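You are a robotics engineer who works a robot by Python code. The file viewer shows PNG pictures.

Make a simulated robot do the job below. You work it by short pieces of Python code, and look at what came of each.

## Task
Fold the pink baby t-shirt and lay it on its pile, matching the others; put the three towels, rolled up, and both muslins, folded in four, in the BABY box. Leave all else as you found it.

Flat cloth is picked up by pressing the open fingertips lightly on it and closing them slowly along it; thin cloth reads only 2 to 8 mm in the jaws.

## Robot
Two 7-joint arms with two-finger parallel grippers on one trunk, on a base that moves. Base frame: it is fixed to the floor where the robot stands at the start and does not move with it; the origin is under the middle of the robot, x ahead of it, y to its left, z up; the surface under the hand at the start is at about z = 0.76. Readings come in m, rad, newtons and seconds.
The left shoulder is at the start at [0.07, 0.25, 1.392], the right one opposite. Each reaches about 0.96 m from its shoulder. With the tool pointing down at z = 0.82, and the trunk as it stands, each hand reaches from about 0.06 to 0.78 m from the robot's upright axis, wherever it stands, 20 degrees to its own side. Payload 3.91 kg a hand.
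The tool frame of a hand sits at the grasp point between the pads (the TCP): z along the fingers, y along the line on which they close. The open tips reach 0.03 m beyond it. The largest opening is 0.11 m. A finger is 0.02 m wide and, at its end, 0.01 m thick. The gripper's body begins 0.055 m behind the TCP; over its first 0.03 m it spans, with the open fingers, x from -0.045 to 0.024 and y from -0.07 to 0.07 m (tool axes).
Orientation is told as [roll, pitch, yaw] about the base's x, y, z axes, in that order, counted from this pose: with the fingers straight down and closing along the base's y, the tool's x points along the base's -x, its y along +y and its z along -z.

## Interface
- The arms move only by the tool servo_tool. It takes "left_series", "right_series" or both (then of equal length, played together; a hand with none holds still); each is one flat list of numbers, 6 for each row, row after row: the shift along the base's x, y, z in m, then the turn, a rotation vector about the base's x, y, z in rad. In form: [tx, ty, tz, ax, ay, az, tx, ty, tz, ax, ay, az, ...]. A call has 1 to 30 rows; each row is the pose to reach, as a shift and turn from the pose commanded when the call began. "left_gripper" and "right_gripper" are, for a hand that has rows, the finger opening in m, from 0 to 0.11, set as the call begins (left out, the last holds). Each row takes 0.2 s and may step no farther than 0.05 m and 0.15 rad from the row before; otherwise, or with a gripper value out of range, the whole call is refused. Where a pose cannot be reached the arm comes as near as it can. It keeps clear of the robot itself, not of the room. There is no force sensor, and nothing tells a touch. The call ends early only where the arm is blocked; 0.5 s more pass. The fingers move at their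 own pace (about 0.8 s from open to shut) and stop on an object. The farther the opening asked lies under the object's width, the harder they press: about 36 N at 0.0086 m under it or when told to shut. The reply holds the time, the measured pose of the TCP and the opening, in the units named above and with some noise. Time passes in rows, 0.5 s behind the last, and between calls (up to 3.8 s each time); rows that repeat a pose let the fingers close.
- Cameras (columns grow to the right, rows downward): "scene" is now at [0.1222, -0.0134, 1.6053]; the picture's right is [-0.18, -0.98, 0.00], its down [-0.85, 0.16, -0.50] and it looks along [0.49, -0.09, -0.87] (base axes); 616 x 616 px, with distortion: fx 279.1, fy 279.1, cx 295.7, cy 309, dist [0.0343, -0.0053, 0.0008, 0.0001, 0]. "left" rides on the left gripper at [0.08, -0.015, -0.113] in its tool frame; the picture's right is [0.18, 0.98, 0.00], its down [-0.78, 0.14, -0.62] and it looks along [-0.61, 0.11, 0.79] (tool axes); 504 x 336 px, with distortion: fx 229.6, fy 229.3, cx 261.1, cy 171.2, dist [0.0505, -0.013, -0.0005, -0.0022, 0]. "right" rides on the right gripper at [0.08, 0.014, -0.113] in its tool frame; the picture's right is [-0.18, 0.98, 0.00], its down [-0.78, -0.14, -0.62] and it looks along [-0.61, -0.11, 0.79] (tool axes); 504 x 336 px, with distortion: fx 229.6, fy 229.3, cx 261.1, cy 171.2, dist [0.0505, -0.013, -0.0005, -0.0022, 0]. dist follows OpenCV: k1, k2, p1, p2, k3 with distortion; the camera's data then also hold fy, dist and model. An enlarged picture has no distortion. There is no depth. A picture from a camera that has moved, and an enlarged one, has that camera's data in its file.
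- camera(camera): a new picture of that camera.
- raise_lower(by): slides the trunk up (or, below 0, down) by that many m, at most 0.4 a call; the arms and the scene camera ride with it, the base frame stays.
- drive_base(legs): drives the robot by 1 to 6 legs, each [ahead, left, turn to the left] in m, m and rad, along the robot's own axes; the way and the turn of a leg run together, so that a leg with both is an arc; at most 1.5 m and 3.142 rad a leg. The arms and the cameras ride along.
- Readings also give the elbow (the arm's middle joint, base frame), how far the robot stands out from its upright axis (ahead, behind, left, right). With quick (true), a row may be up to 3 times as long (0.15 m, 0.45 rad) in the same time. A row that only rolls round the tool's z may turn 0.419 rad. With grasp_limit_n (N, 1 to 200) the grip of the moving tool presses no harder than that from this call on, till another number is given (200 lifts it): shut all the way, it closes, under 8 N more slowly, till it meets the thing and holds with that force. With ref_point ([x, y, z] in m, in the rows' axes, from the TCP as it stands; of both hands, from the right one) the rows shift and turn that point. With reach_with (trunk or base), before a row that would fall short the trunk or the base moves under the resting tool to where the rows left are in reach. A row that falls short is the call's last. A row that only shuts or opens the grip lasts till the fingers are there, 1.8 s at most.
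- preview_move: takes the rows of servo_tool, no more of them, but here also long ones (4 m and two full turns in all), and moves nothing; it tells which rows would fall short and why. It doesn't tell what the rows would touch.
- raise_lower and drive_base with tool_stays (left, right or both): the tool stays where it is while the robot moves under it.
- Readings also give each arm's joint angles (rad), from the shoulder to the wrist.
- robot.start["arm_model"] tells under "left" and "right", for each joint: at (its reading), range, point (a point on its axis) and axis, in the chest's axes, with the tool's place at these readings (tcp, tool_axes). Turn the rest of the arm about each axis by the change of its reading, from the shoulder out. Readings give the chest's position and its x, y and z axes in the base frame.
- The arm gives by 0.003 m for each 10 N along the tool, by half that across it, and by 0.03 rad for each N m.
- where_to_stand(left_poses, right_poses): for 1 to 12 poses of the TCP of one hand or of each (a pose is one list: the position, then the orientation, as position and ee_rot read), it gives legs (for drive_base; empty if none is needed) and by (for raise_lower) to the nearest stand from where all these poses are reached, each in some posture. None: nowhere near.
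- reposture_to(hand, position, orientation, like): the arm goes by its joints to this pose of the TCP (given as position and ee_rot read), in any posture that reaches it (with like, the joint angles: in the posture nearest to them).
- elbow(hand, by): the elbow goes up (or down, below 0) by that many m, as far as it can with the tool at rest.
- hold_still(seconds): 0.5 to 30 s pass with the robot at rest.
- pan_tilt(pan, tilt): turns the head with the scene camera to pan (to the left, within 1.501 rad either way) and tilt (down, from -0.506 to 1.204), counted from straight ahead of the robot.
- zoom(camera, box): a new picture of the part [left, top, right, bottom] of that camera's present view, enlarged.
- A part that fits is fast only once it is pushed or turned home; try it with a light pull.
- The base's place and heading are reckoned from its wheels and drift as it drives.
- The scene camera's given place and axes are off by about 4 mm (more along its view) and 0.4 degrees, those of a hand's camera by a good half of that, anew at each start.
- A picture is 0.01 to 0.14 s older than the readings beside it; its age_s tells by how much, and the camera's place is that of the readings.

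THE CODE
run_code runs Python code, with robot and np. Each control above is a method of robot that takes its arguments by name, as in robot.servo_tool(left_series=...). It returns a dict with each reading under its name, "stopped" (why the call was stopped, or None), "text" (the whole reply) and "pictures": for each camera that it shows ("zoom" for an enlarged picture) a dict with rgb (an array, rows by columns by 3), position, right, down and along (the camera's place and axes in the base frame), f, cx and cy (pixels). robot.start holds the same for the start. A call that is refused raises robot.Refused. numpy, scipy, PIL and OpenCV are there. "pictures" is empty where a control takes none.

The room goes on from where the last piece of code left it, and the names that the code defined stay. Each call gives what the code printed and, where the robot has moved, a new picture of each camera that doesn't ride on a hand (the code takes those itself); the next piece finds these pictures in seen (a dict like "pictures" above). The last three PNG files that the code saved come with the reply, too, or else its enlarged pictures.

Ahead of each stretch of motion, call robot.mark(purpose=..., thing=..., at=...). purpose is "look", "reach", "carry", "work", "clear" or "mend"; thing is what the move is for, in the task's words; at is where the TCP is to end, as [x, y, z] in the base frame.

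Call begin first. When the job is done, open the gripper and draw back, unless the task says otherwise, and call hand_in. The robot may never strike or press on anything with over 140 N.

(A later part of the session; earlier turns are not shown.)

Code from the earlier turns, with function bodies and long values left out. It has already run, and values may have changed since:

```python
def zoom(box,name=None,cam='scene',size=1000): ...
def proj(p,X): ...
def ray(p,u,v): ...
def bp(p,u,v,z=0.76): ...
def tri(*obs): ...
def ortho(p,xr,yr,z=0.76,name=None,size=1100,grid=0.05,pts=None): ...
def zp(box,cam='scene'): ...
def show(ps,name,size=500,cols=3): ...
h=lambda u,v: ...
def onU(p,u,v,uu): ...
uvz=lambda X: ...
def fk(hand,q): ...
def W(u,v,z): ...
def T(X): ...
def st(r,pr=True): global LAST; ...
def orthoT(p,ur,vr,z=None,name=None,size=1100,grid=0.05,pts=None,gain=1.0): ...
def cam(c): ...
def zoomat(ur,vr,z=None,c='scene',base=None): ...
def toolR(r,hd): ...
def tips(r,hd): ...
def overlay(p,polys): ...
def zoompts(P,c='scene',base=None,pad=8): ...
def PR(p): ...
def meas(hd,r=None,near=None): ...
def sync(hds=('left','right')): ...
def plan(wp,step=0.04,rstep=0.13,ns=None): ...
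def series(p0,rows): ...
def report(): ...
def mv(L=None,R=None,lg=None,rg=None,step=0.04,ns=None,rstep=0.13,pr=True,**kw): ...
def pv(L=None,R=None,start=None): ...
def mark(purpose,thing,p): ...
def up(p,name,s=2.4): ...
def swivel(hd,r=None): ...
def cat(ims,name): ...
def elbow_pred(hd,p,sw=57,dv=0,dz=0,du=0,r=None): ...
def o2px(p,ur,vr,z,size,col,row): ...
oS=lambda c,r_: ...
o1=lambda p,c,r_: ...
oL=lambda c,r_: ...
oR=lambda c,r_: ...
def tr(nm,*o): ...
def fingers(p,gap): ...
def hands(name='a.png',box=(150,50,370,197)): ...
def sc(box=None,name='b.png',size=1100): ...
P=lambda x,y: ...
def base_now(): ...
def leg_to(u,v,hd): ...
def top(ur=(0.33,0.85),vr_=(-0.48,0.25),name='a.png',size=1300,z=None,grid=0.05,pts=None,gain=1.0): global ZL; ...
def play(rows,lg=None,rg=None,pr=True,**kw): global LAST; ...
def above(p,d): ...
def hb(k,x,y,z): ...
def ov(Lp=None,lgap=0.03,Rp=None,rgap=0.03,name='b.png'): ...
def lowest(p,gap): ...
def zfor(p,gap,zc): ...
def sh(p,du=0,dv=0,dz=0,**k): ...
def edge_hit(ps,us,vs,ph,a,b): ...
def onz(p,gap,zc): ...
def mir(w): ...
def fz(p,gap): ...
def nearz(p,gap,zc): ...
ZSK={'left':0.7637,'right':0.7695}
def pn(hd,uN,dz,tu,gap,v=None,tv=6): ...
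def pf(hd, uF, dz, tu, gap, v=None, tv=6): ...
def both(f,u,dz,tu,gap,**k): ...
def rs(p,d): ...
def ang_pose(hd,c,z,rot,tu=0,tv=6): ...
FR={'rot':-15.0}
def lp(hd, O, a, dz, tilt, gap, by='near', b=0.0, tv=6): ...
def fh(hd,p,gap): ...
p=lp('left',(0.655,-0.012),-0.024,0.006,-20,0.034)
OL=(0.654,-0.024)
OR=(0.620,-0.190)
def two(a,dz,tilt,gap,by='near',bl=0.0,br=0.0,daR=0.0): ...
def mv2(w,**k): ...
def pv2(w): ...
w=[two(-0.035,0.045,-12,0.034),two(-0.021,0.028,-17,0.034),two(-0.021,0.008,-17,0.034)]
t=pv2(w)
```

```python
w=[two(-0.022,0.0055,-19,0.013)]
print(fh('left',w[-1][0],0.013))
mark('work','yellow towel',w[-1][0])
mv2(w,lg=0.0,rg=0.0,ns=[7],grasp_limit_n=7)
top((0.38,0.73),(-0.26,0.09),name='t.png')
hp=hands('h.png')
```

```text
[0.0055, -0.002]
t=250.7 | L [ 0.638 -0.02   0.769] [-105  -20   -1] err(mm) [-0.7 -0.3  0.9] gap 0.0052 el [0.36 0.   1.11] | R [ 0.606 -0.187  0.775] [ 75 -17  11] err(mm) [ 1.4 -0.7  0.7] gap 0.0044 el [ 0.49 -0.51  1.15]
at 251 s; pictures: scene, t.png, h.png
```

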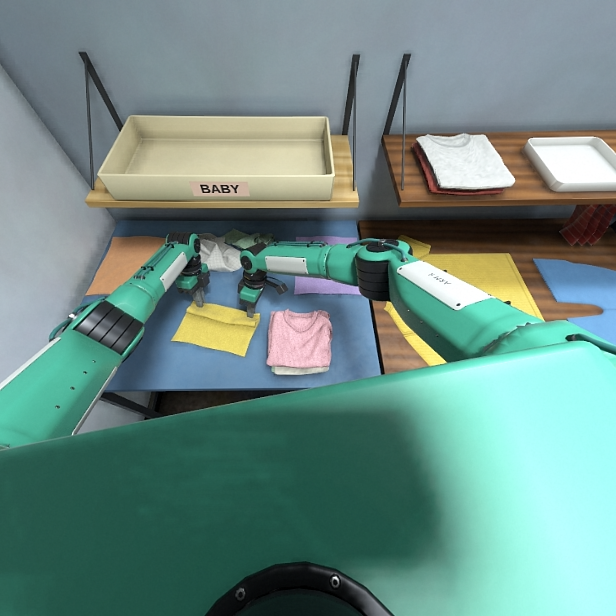

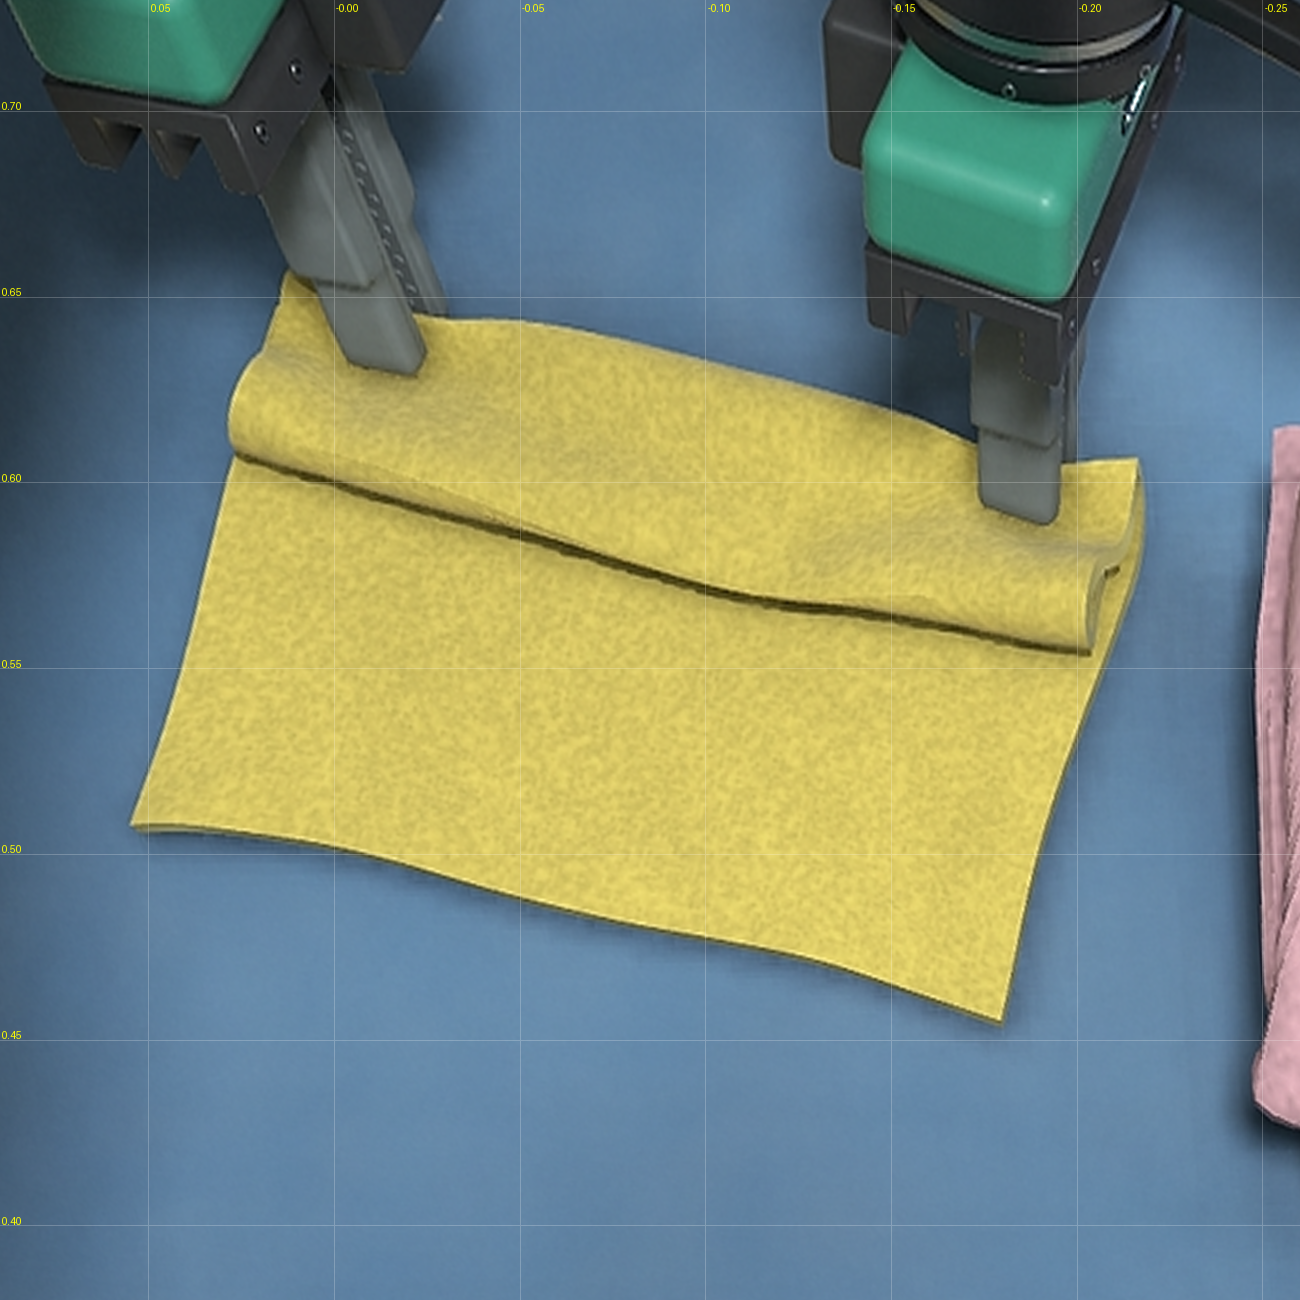

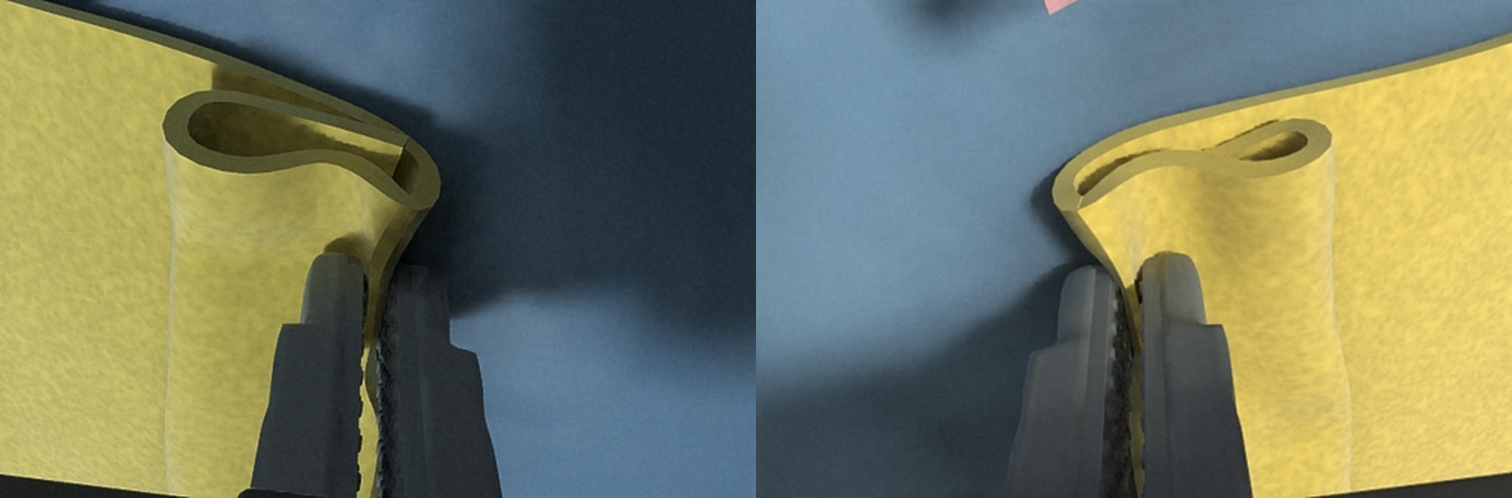

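```python
w=[two(-0.030,0.020,-8,0.005,bl=0.002,br=-0.002),two(-0.054,0.031,8,0.005,bl=0.003,br=-0.003),two(-0.074,0.024,24,0.005,bl=0.003,br=-0.003)]
mv2(w,ns=[2,2,2],grasp_limit_n=15)
top((0.38,0.73),(-0.26,0.09),name='t.png')
hp=hands('h.png')
```

```text
t=252.5 | L [ 0.584 -0.004  0.797] [-105   22  -12] err(mm) [-2.  -1.9  2.7] gap 0.0044 el [0.15 0.15 1.04] | R [ 0.551 -0.174  0.801] [75 25  0] err(mm) [ 0.9 -0.   1.4] gap 0.0041 el [ 0.51 -0.49  1.2 ]
at 253 s; pictures: scene, t.png, h.png
```

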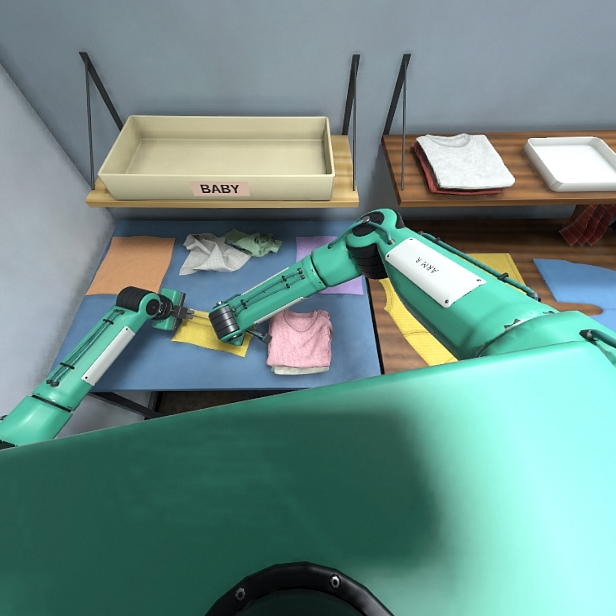

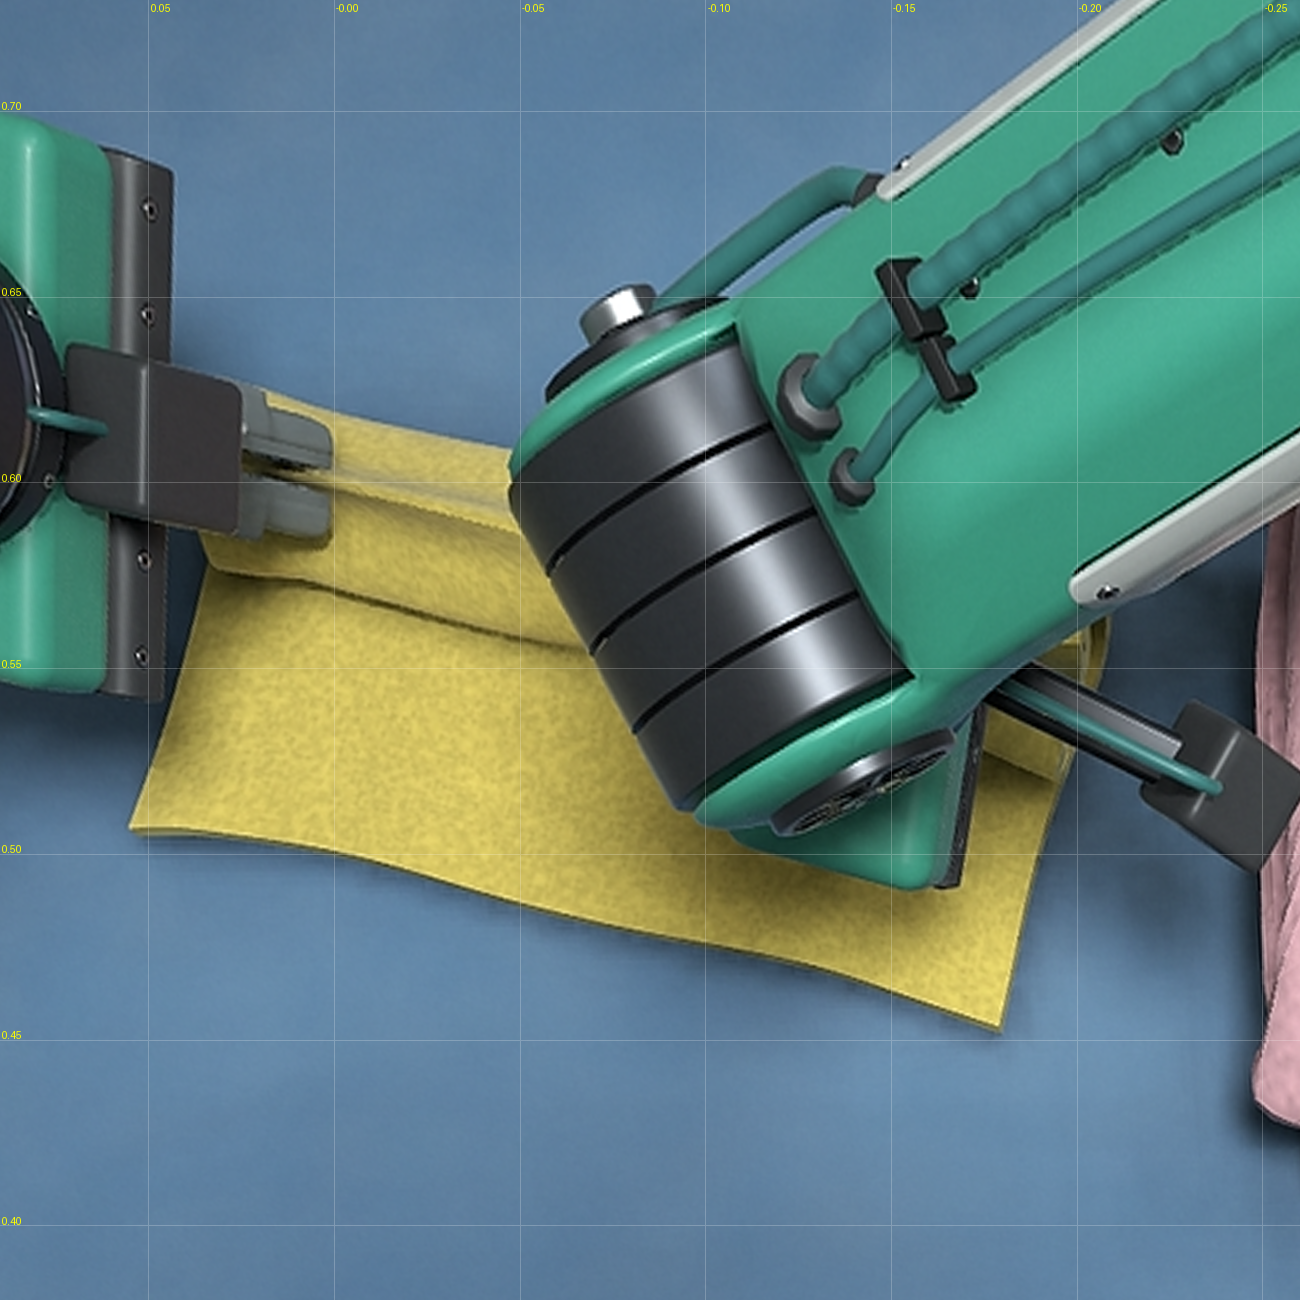

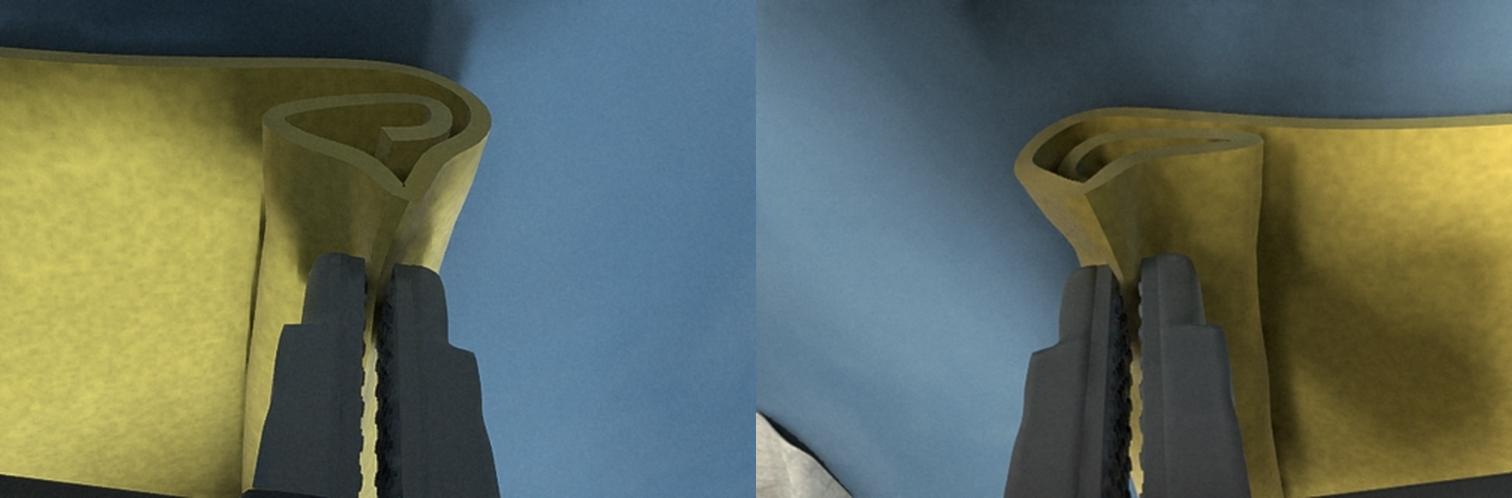

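```python
w=[two(-0.100,0.021,36,0.005,bl=0.002,br=-0.002),two(-0.122,0.010,48,0.005,bl=0.002,br=-0.002)]
mv2(w,ns=[2,3])
top((0.38,0.73),(-0.26,0.09),name='t.png')
hp=hands('h.png')
```

```text
t=254.8 | L [0.538 0.009 0.785] [-105   45  -18] err(mm) [-0.7 -0.3  1.1] gap 0.0044 el [0.04 0.17 1.04] | R [ 0.504 -0.161  0.791] [76 48 -7] err(mm) [ 1.  -0.1  1. ] gap 0.0041 el [ 0.45 -0.44  1.13]
at 255 s; pictures: scene, t.png, h.png
```

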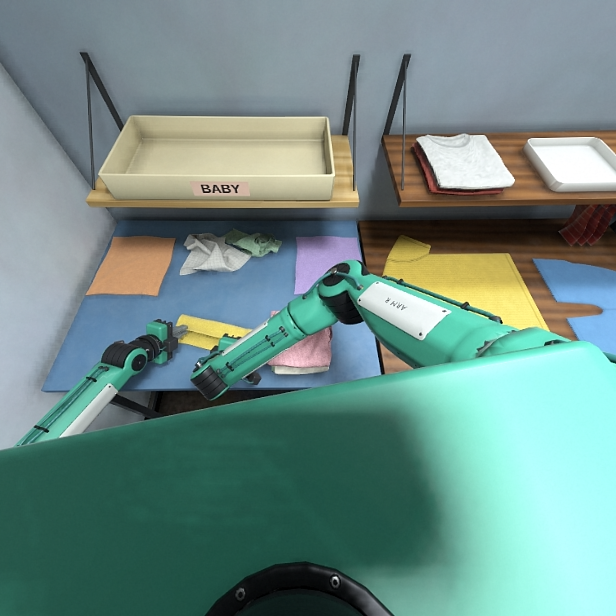

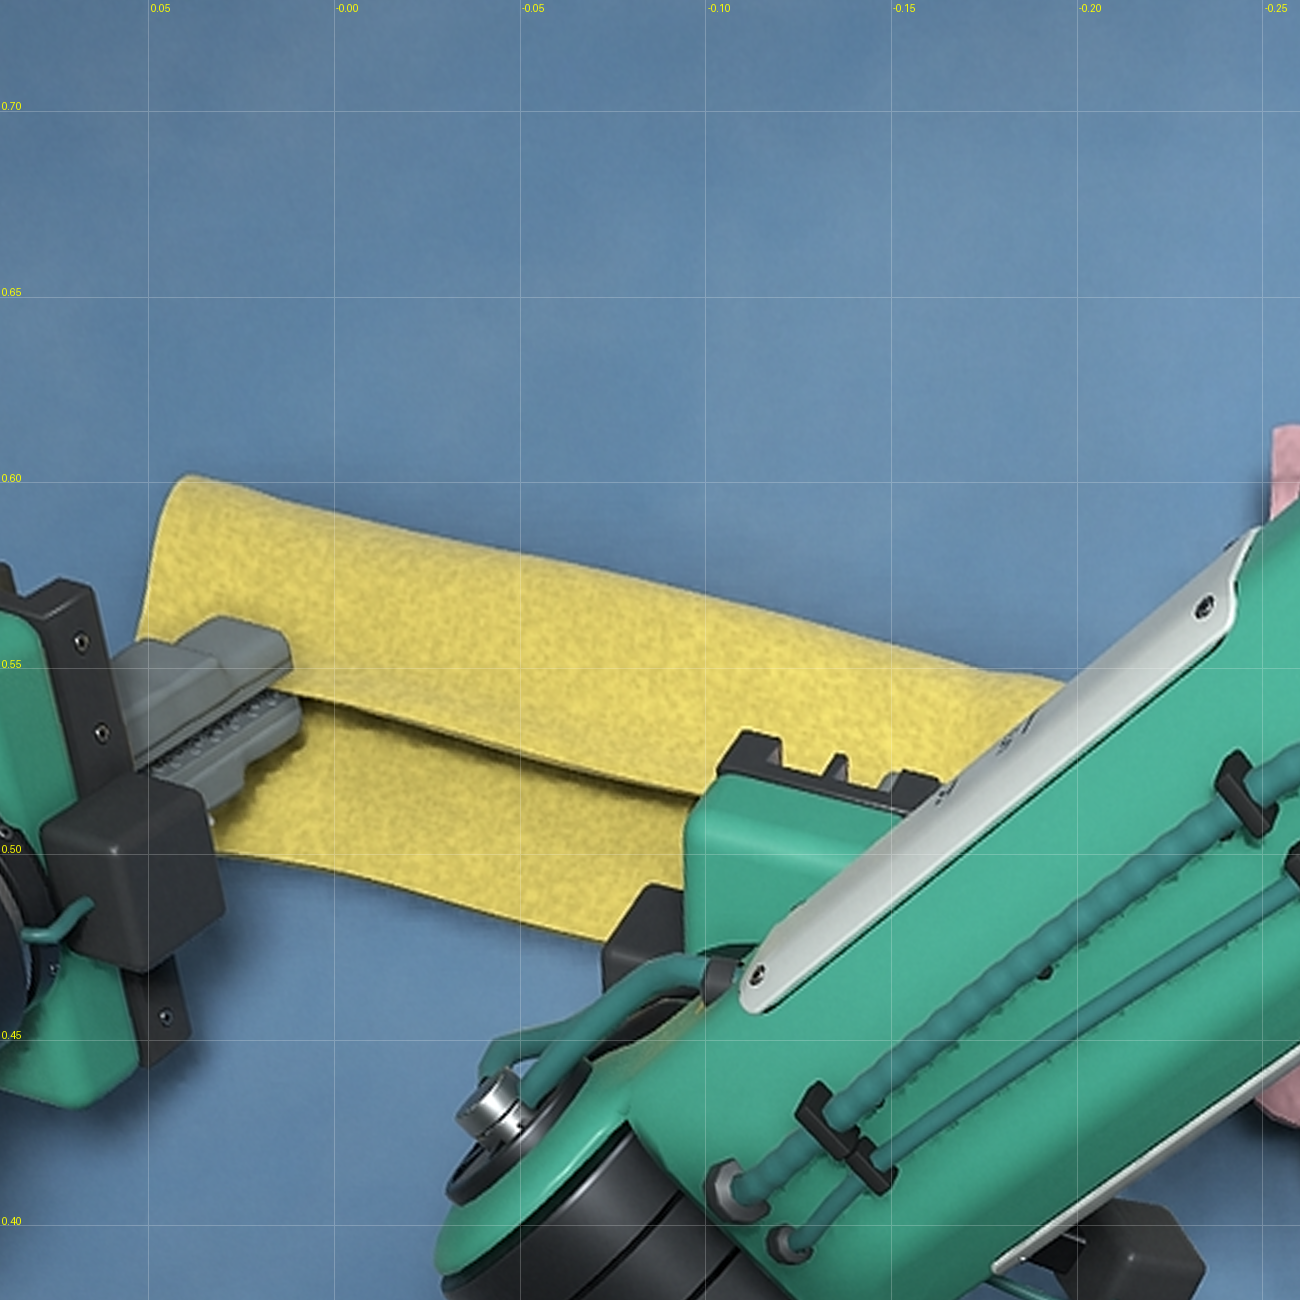

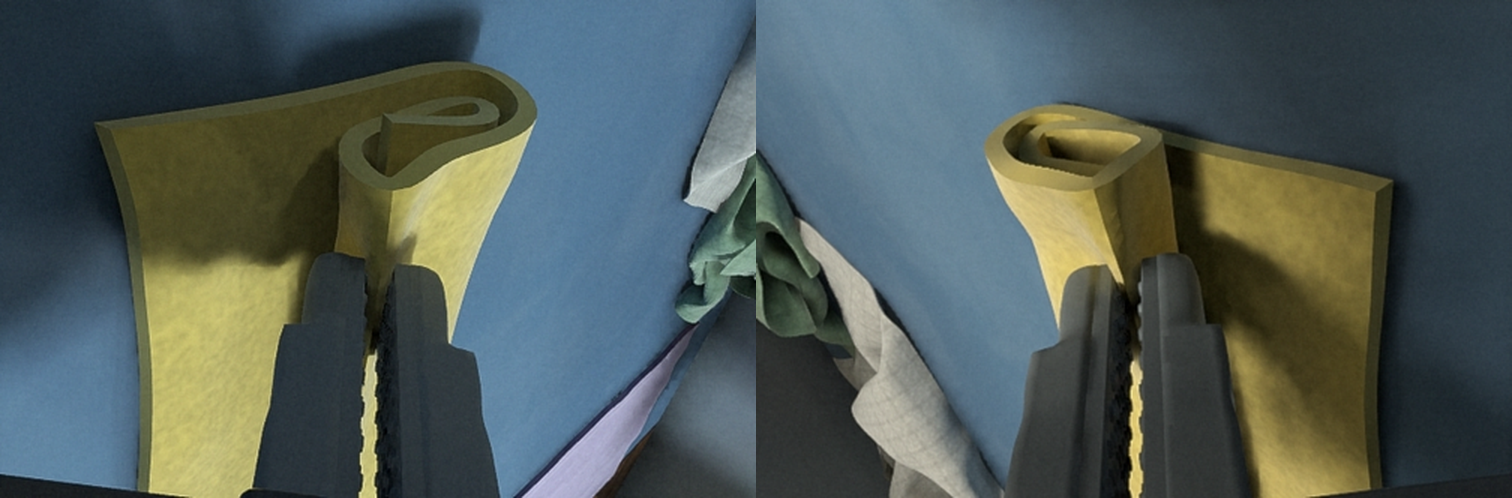

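```python
def loc(O,X):
    r=np.radians(FR['rot']); d=np.array(X[:2])-np.array(O); return np.round([d@[np.cos(r),np.sin(r)],d@[-np.sin(r),np.cos(r)]],4)
print('L crease',loc(OL,hb(0,537,108,0.772)),'tail',loc(OL,hb(0,96,122,0.759)),'R crease',loc(OR,hb(1,985,148,0.776)),'tail',loc(OR,hb(1,1393,180,0.763)))
Lw=[two(-0.128,0.008,44,0.034)[0],two(-0.122,0.034,20,0.034)[0],two(-0.098,0.036,-15,0.034)[0]]
mark('reach','yellow towel',Lw[-1])
mv(L=Lw,lg=0.034,ns=[1,4,5])
top((0.38,0.73),(-0.26,0.09),name='t.png')
hp=hands('h.png')
```

```text
L crease [-0.0598  0.0283] tail [-0.1691  0.0379] R crease [-0.0484 -0.0139] tail [-0.1608 -0.0249]
t=257.4 | L [ 0.574 -0.003  0.797] [-105  -16   -2] err(mm) [-1.  -0.2  1.1] gap 0.0344 el [0.28 0.1  1.07] | R [ 0.504 -0.161  0.791] [76 48 -7] err(mm) [ 1.2 -0.3  0.8] gap 0.0041 el [ 0.45 -0.44  1.13]
at 257 s; pictures: scene, t.png, h.png
```

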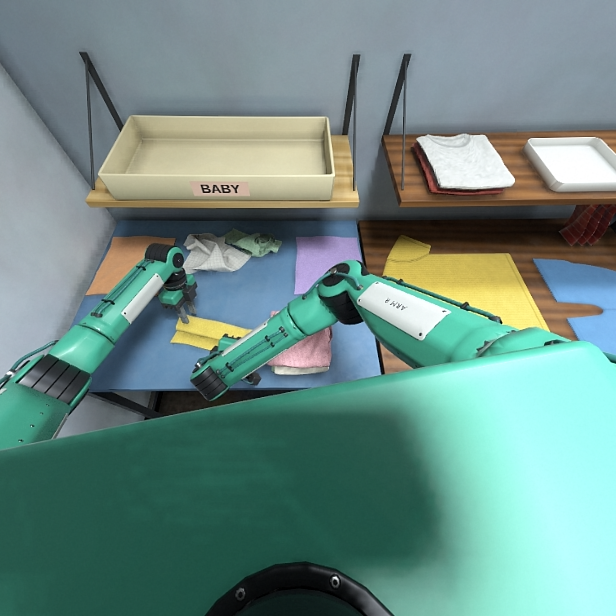

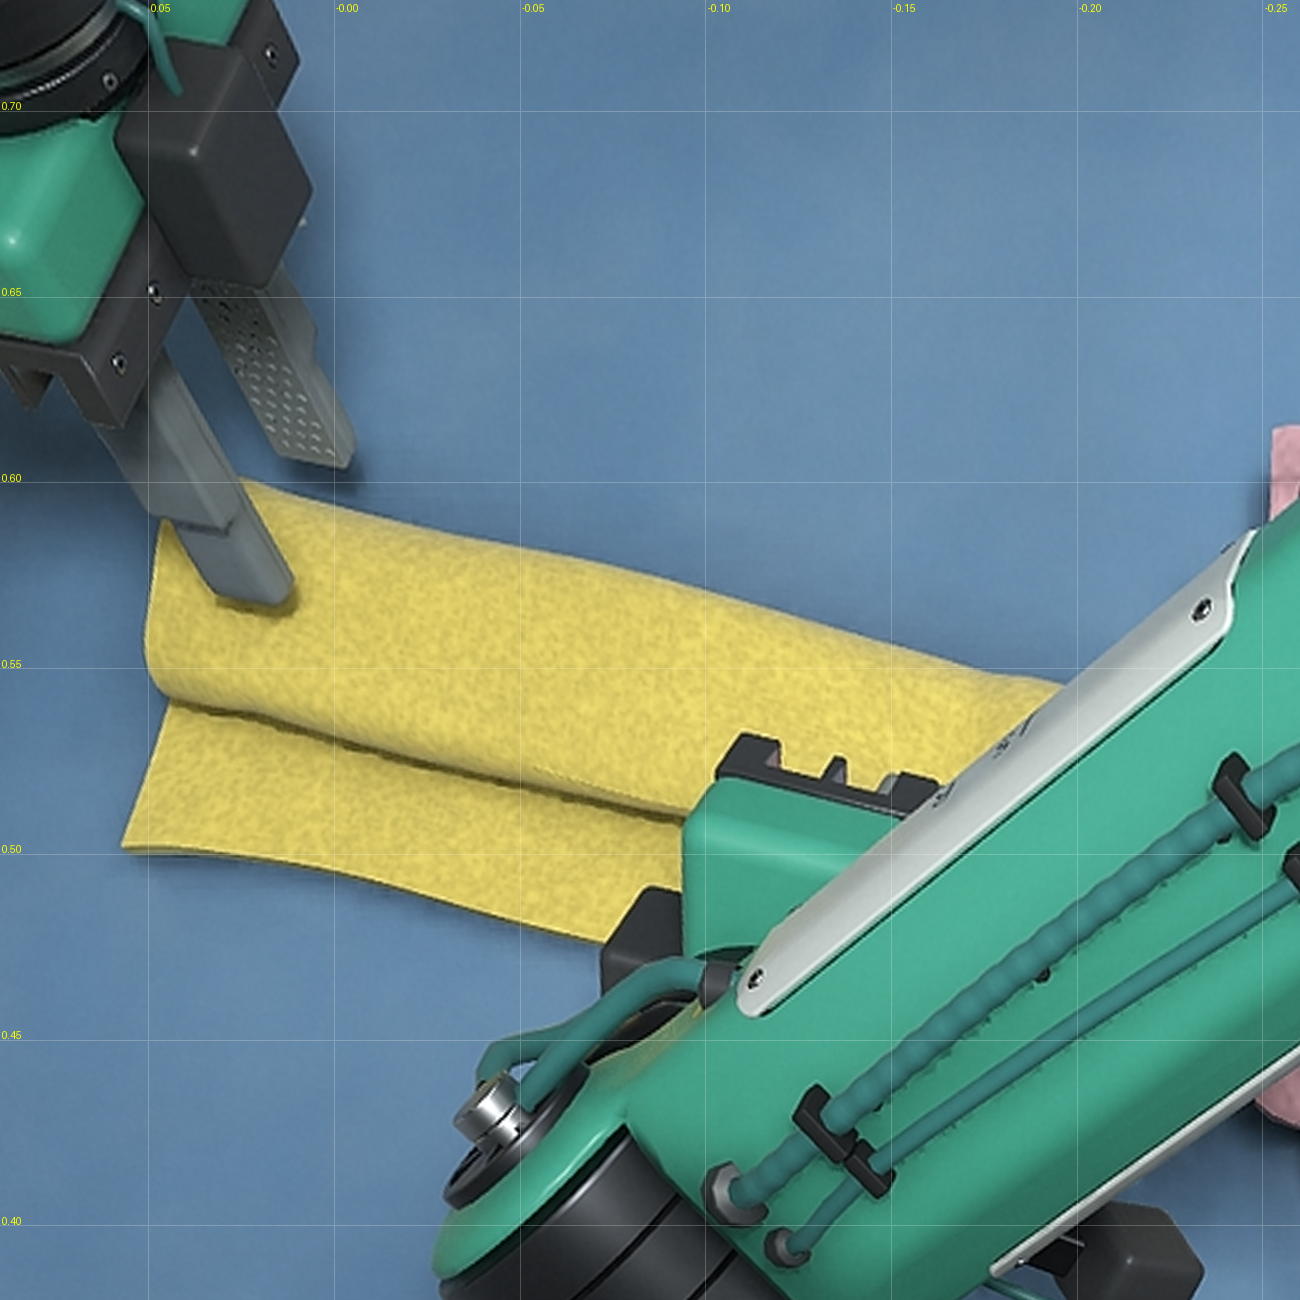

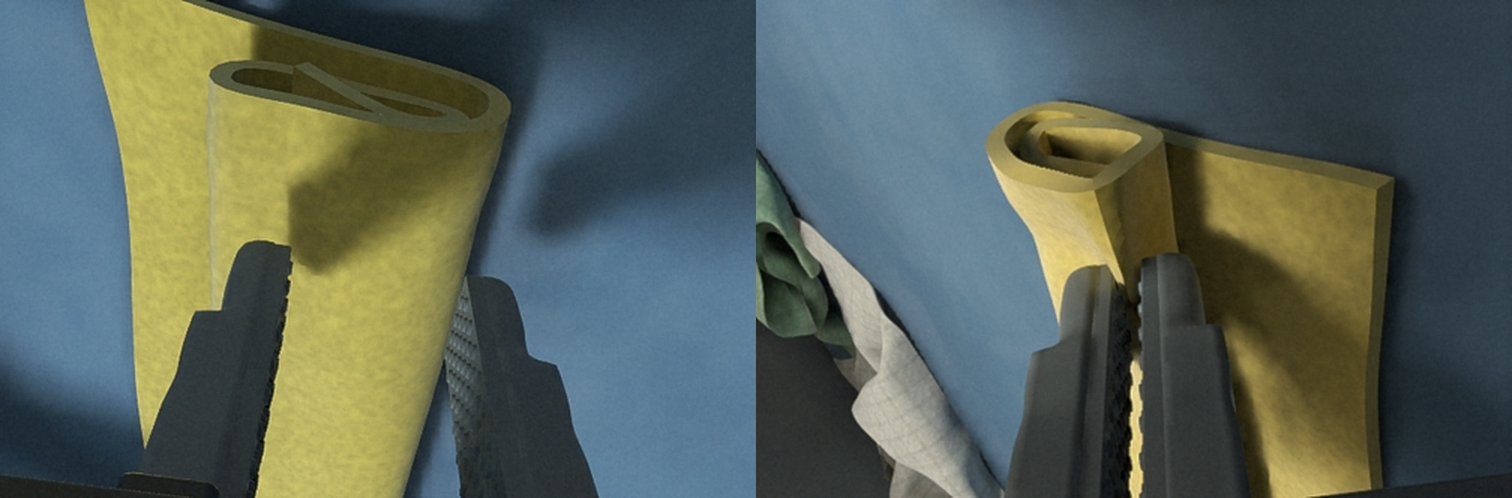

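```python
print('L crease end',loc(OL,hb(0,511,105,0.768)),'at grip',loc(OL,hb(0,470,255,0.768)),'near',loc(OL,hb(0,212,220,0.768)))
Rw=[two(-0.128,0.008,44,0.034)[1],two(-0.118,0.034,20,0.034)[1],two(-0.078,0.034,-18,0.034)[1]]
Lw=[two(-0.096,0.036,-16,0.034)[0],two(-0.090,0.035,-18,0.034)[0],two(-0.083,0.032,-21,0.034)[0]]
mv(L=Lw,R=Rw,rg=0.034,ns=[1,4,6])
top((0.38,0.73),(-0.26,0.09),name='t.png')
hp=hands('h.png')
```

```text
L crease end [-0.0695  0.0356] at grip [-0.0691  0.    ] near [-0.1332 -0.0114]
t=260.1 | L [ 0.589 -0.007  0.792] [-105  -22    0] err(mm) [-0.3 -0.7  1.5] gap 0.0344 el [0.31 0.06 1.09] | R [ 0.561 -0.174  0.801] [ 75 -16  11] err(mm) [ 1.  -0.1  1.4] gap 0.0340 el [ 0.48 -0.54  1.14]
at 260 s; pictures: scene, t.png, h.png
```

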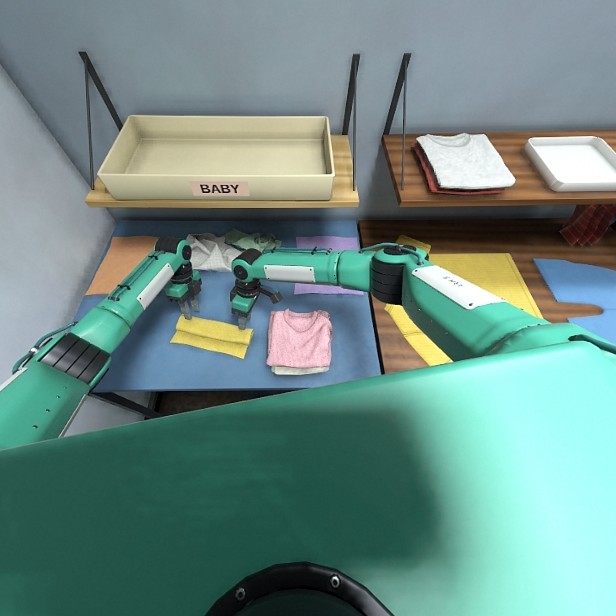

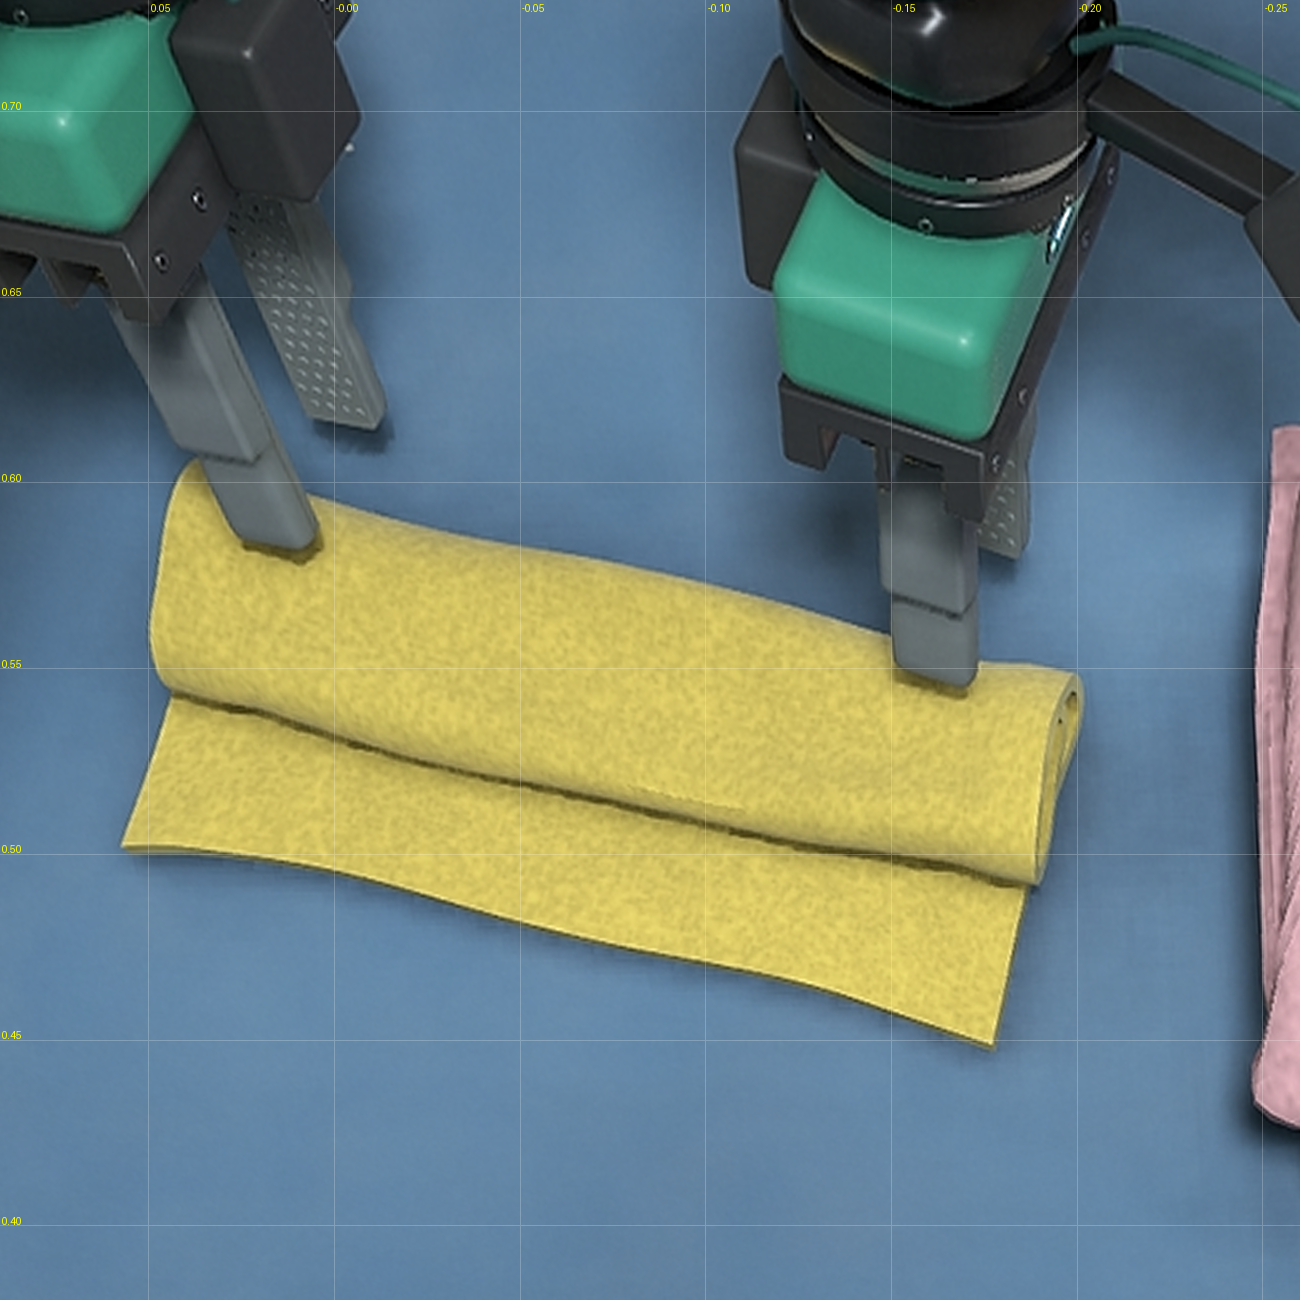

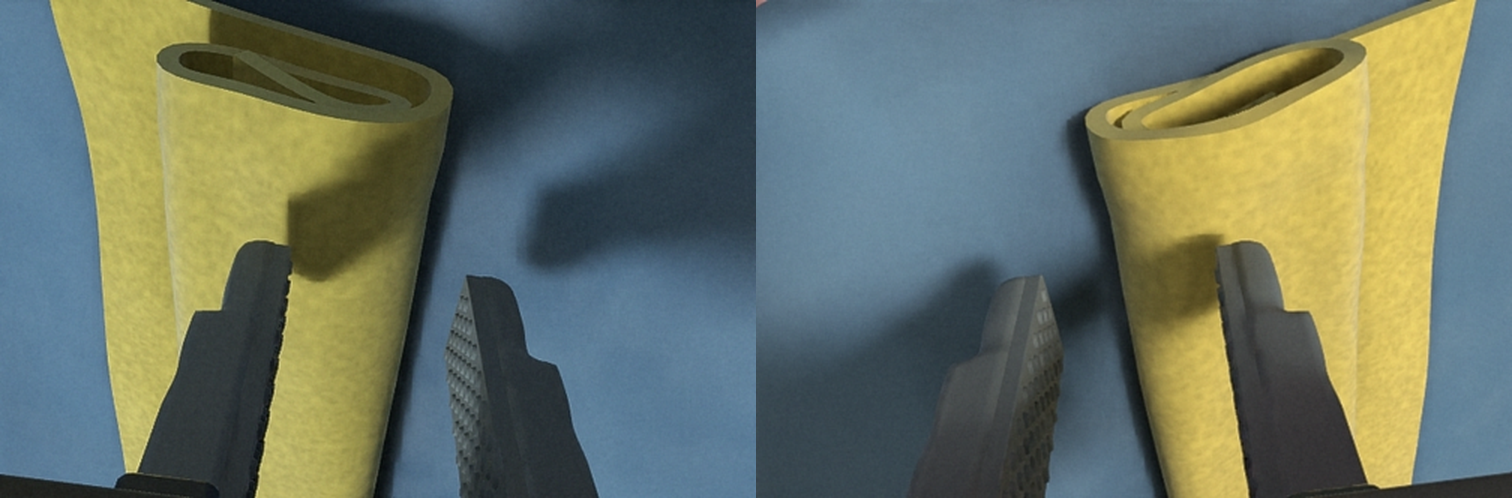

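```python
cl=loc(OL,hb(0,420,255,0.767)); cr=loc(OR,hb(1,1117,255,0.771)); print(cl,cr, 'ends',loc(OL,hb(0,452,92,0.768)),loc(OR,hb(1,1086,120,0.772)))
FR['rot']=-13.0
def org(O,a,b,rot=-15):
    r=np.radians(rot); return tuple(np.array(O)+a*np.array([np.cos(r),np.sin(r)])+b*np.array([-np.sin(r),np.cos(r)]))
OL=org(OL,cl[0],0.005); OR=org(OR,cr[0],0.003); print(OL,OR)
w=[two(-0.019,0.028,-21,0.034),two(-0.019,0.0115,-21,0.034)]
print(fh('left',w[-1][0],0.034))
mv2(w,ns=[1,2])
hp=hands('h.png')
```

```text
[-0.0666 -0.0015] [-0.0644  0.0066] ends [-0.0675  0.0364] [-0.0637 -0.0275]
(np.float64(0.5909634351946607), np.float64(-0.0019330224647267748)) (np.float64(0.5585708339222916), np.float64(-0.17043427601653044))
[0.0115, -0.0042]
t=261.0 | L [ 0.587 -0.002  0.772] [-103  -22   -1] err(mm) [-0.7 -0.4  1.5] gap 0.0344 el [0.31 0.06 1.08] | R [ 0.556 -0.17   0.777] [ 77 -19  11] err(mm) [ 0.4 -0.3  1. ] gap 0.0340 el [ 0.47 -0.52  1.13]
at 261 s; pictures: scene, h.png
```

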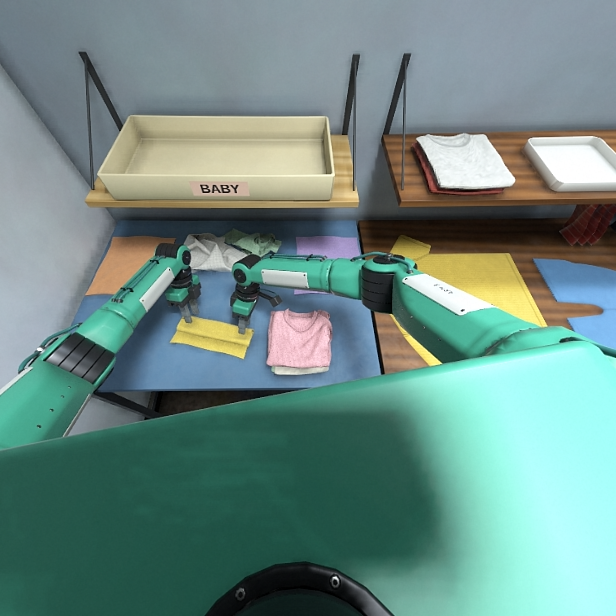

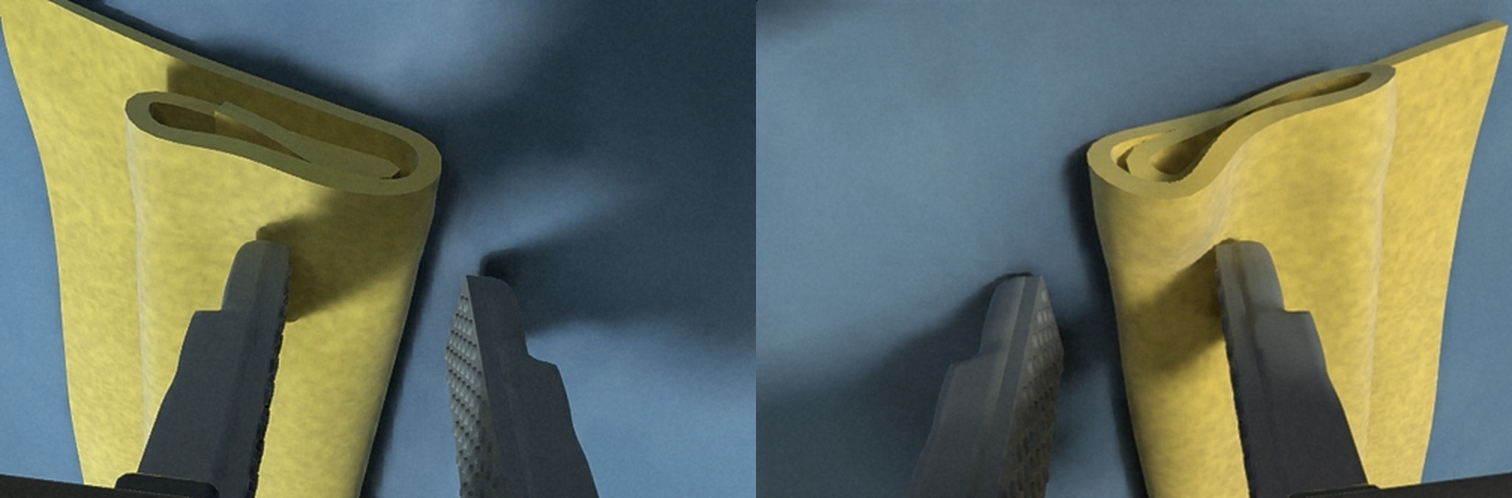

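```python
w=[two(-0.020,0.0075,-21,0.014)]
print(fh('left',w[-1][0],0.014))
mark('work','yellow towel',w[-1][0])
mv2(w,lg=0.0,rg=0.0,ns=[7],grasp_limit_n=7)
top((0.38,0.73),(-0.26,0.09),name='t.png')
hp=hands('h.png')
```

```text
[0.0075, -0.0011]
t=262.8 | L [0.577 0.001 0.771] [-103  -22   -1] err(mm) [-1.  -0.2  1.6] gap 0.0096 el [0.3  0.07 1.08] | R [ 0.546 -0.168  0.777] [ 77 -19  11] err(mm) [ 1.  -0.9  1.2] gap 0.0107 el [ 0.47 -0.52  1.13]
at 263 s; pictures: scene, t.png, h.png
```

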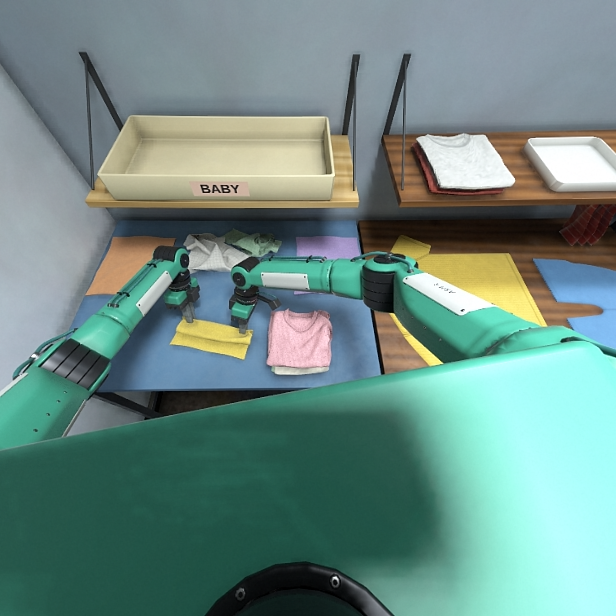

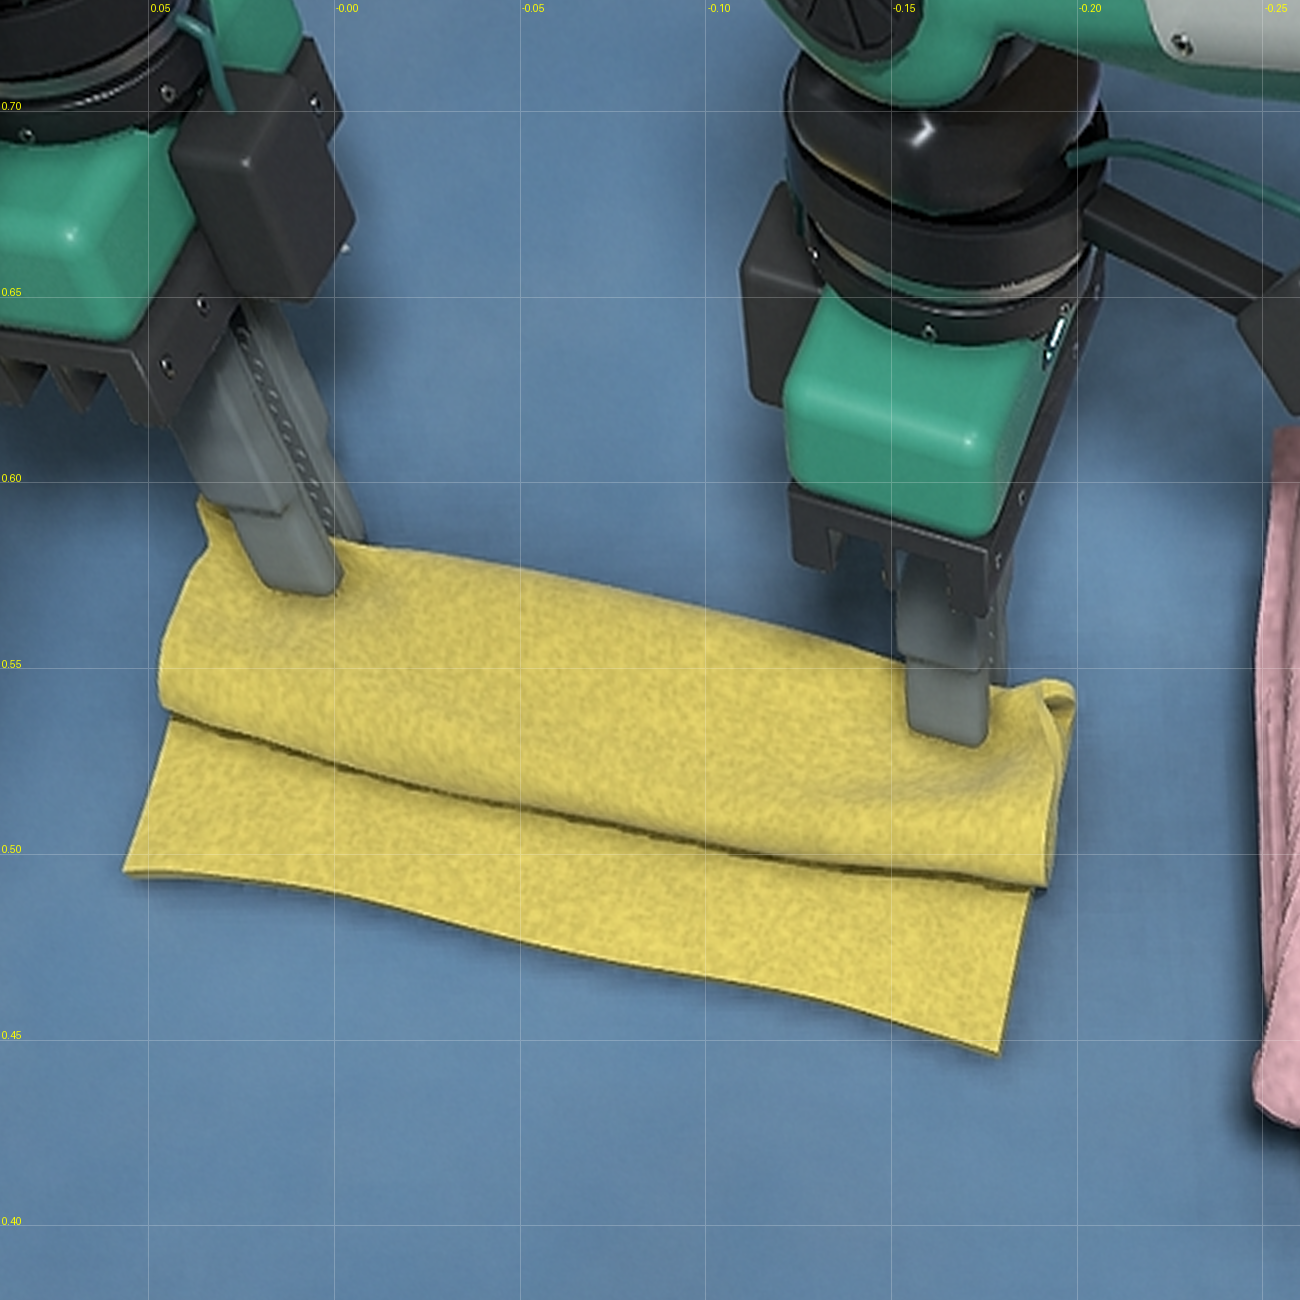

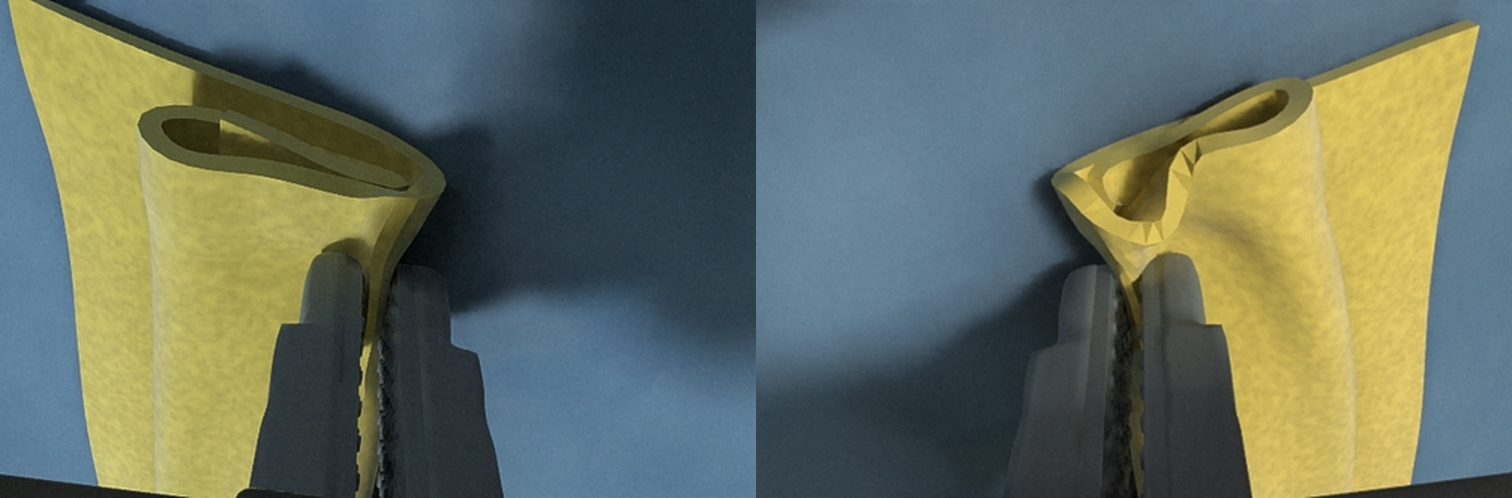

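```python
k2=dict(bl=0.002,br=-0.002)
w=[two(-0.031,0.022,-10,0.005,bl=0.001,br=-0.001),two(-0.058,0.034,6,0.005,**k2),two(-0.086,0.033,22,0.005,**k2),two(-0.112,0.024,34,0.005,**k2),two(-0.129,0.011,42,0.005,**k2)]
mv2(w,ns=[2,2,2,2,2],grasp_limit_n=15)
top((0.38,0.73),(-0.26,0.09),name='t.png')
hp=hands('h.png')
```

```text
t=265.7 | L [0.466 0.028 0.786] [-103   40  -16] err(mm) [-1.5 -0.8  1.8] gap 0.0044 el [-0.    0.19  1.07] | R [ 0.434 -0.144  0.791] [77 42 -3] err(mm) [0.1 0.3 1.4] gap 0.0044 el [ 0.44 -0.43  1.12]
at 266 s; pictures: scene, t.png, h.png
```

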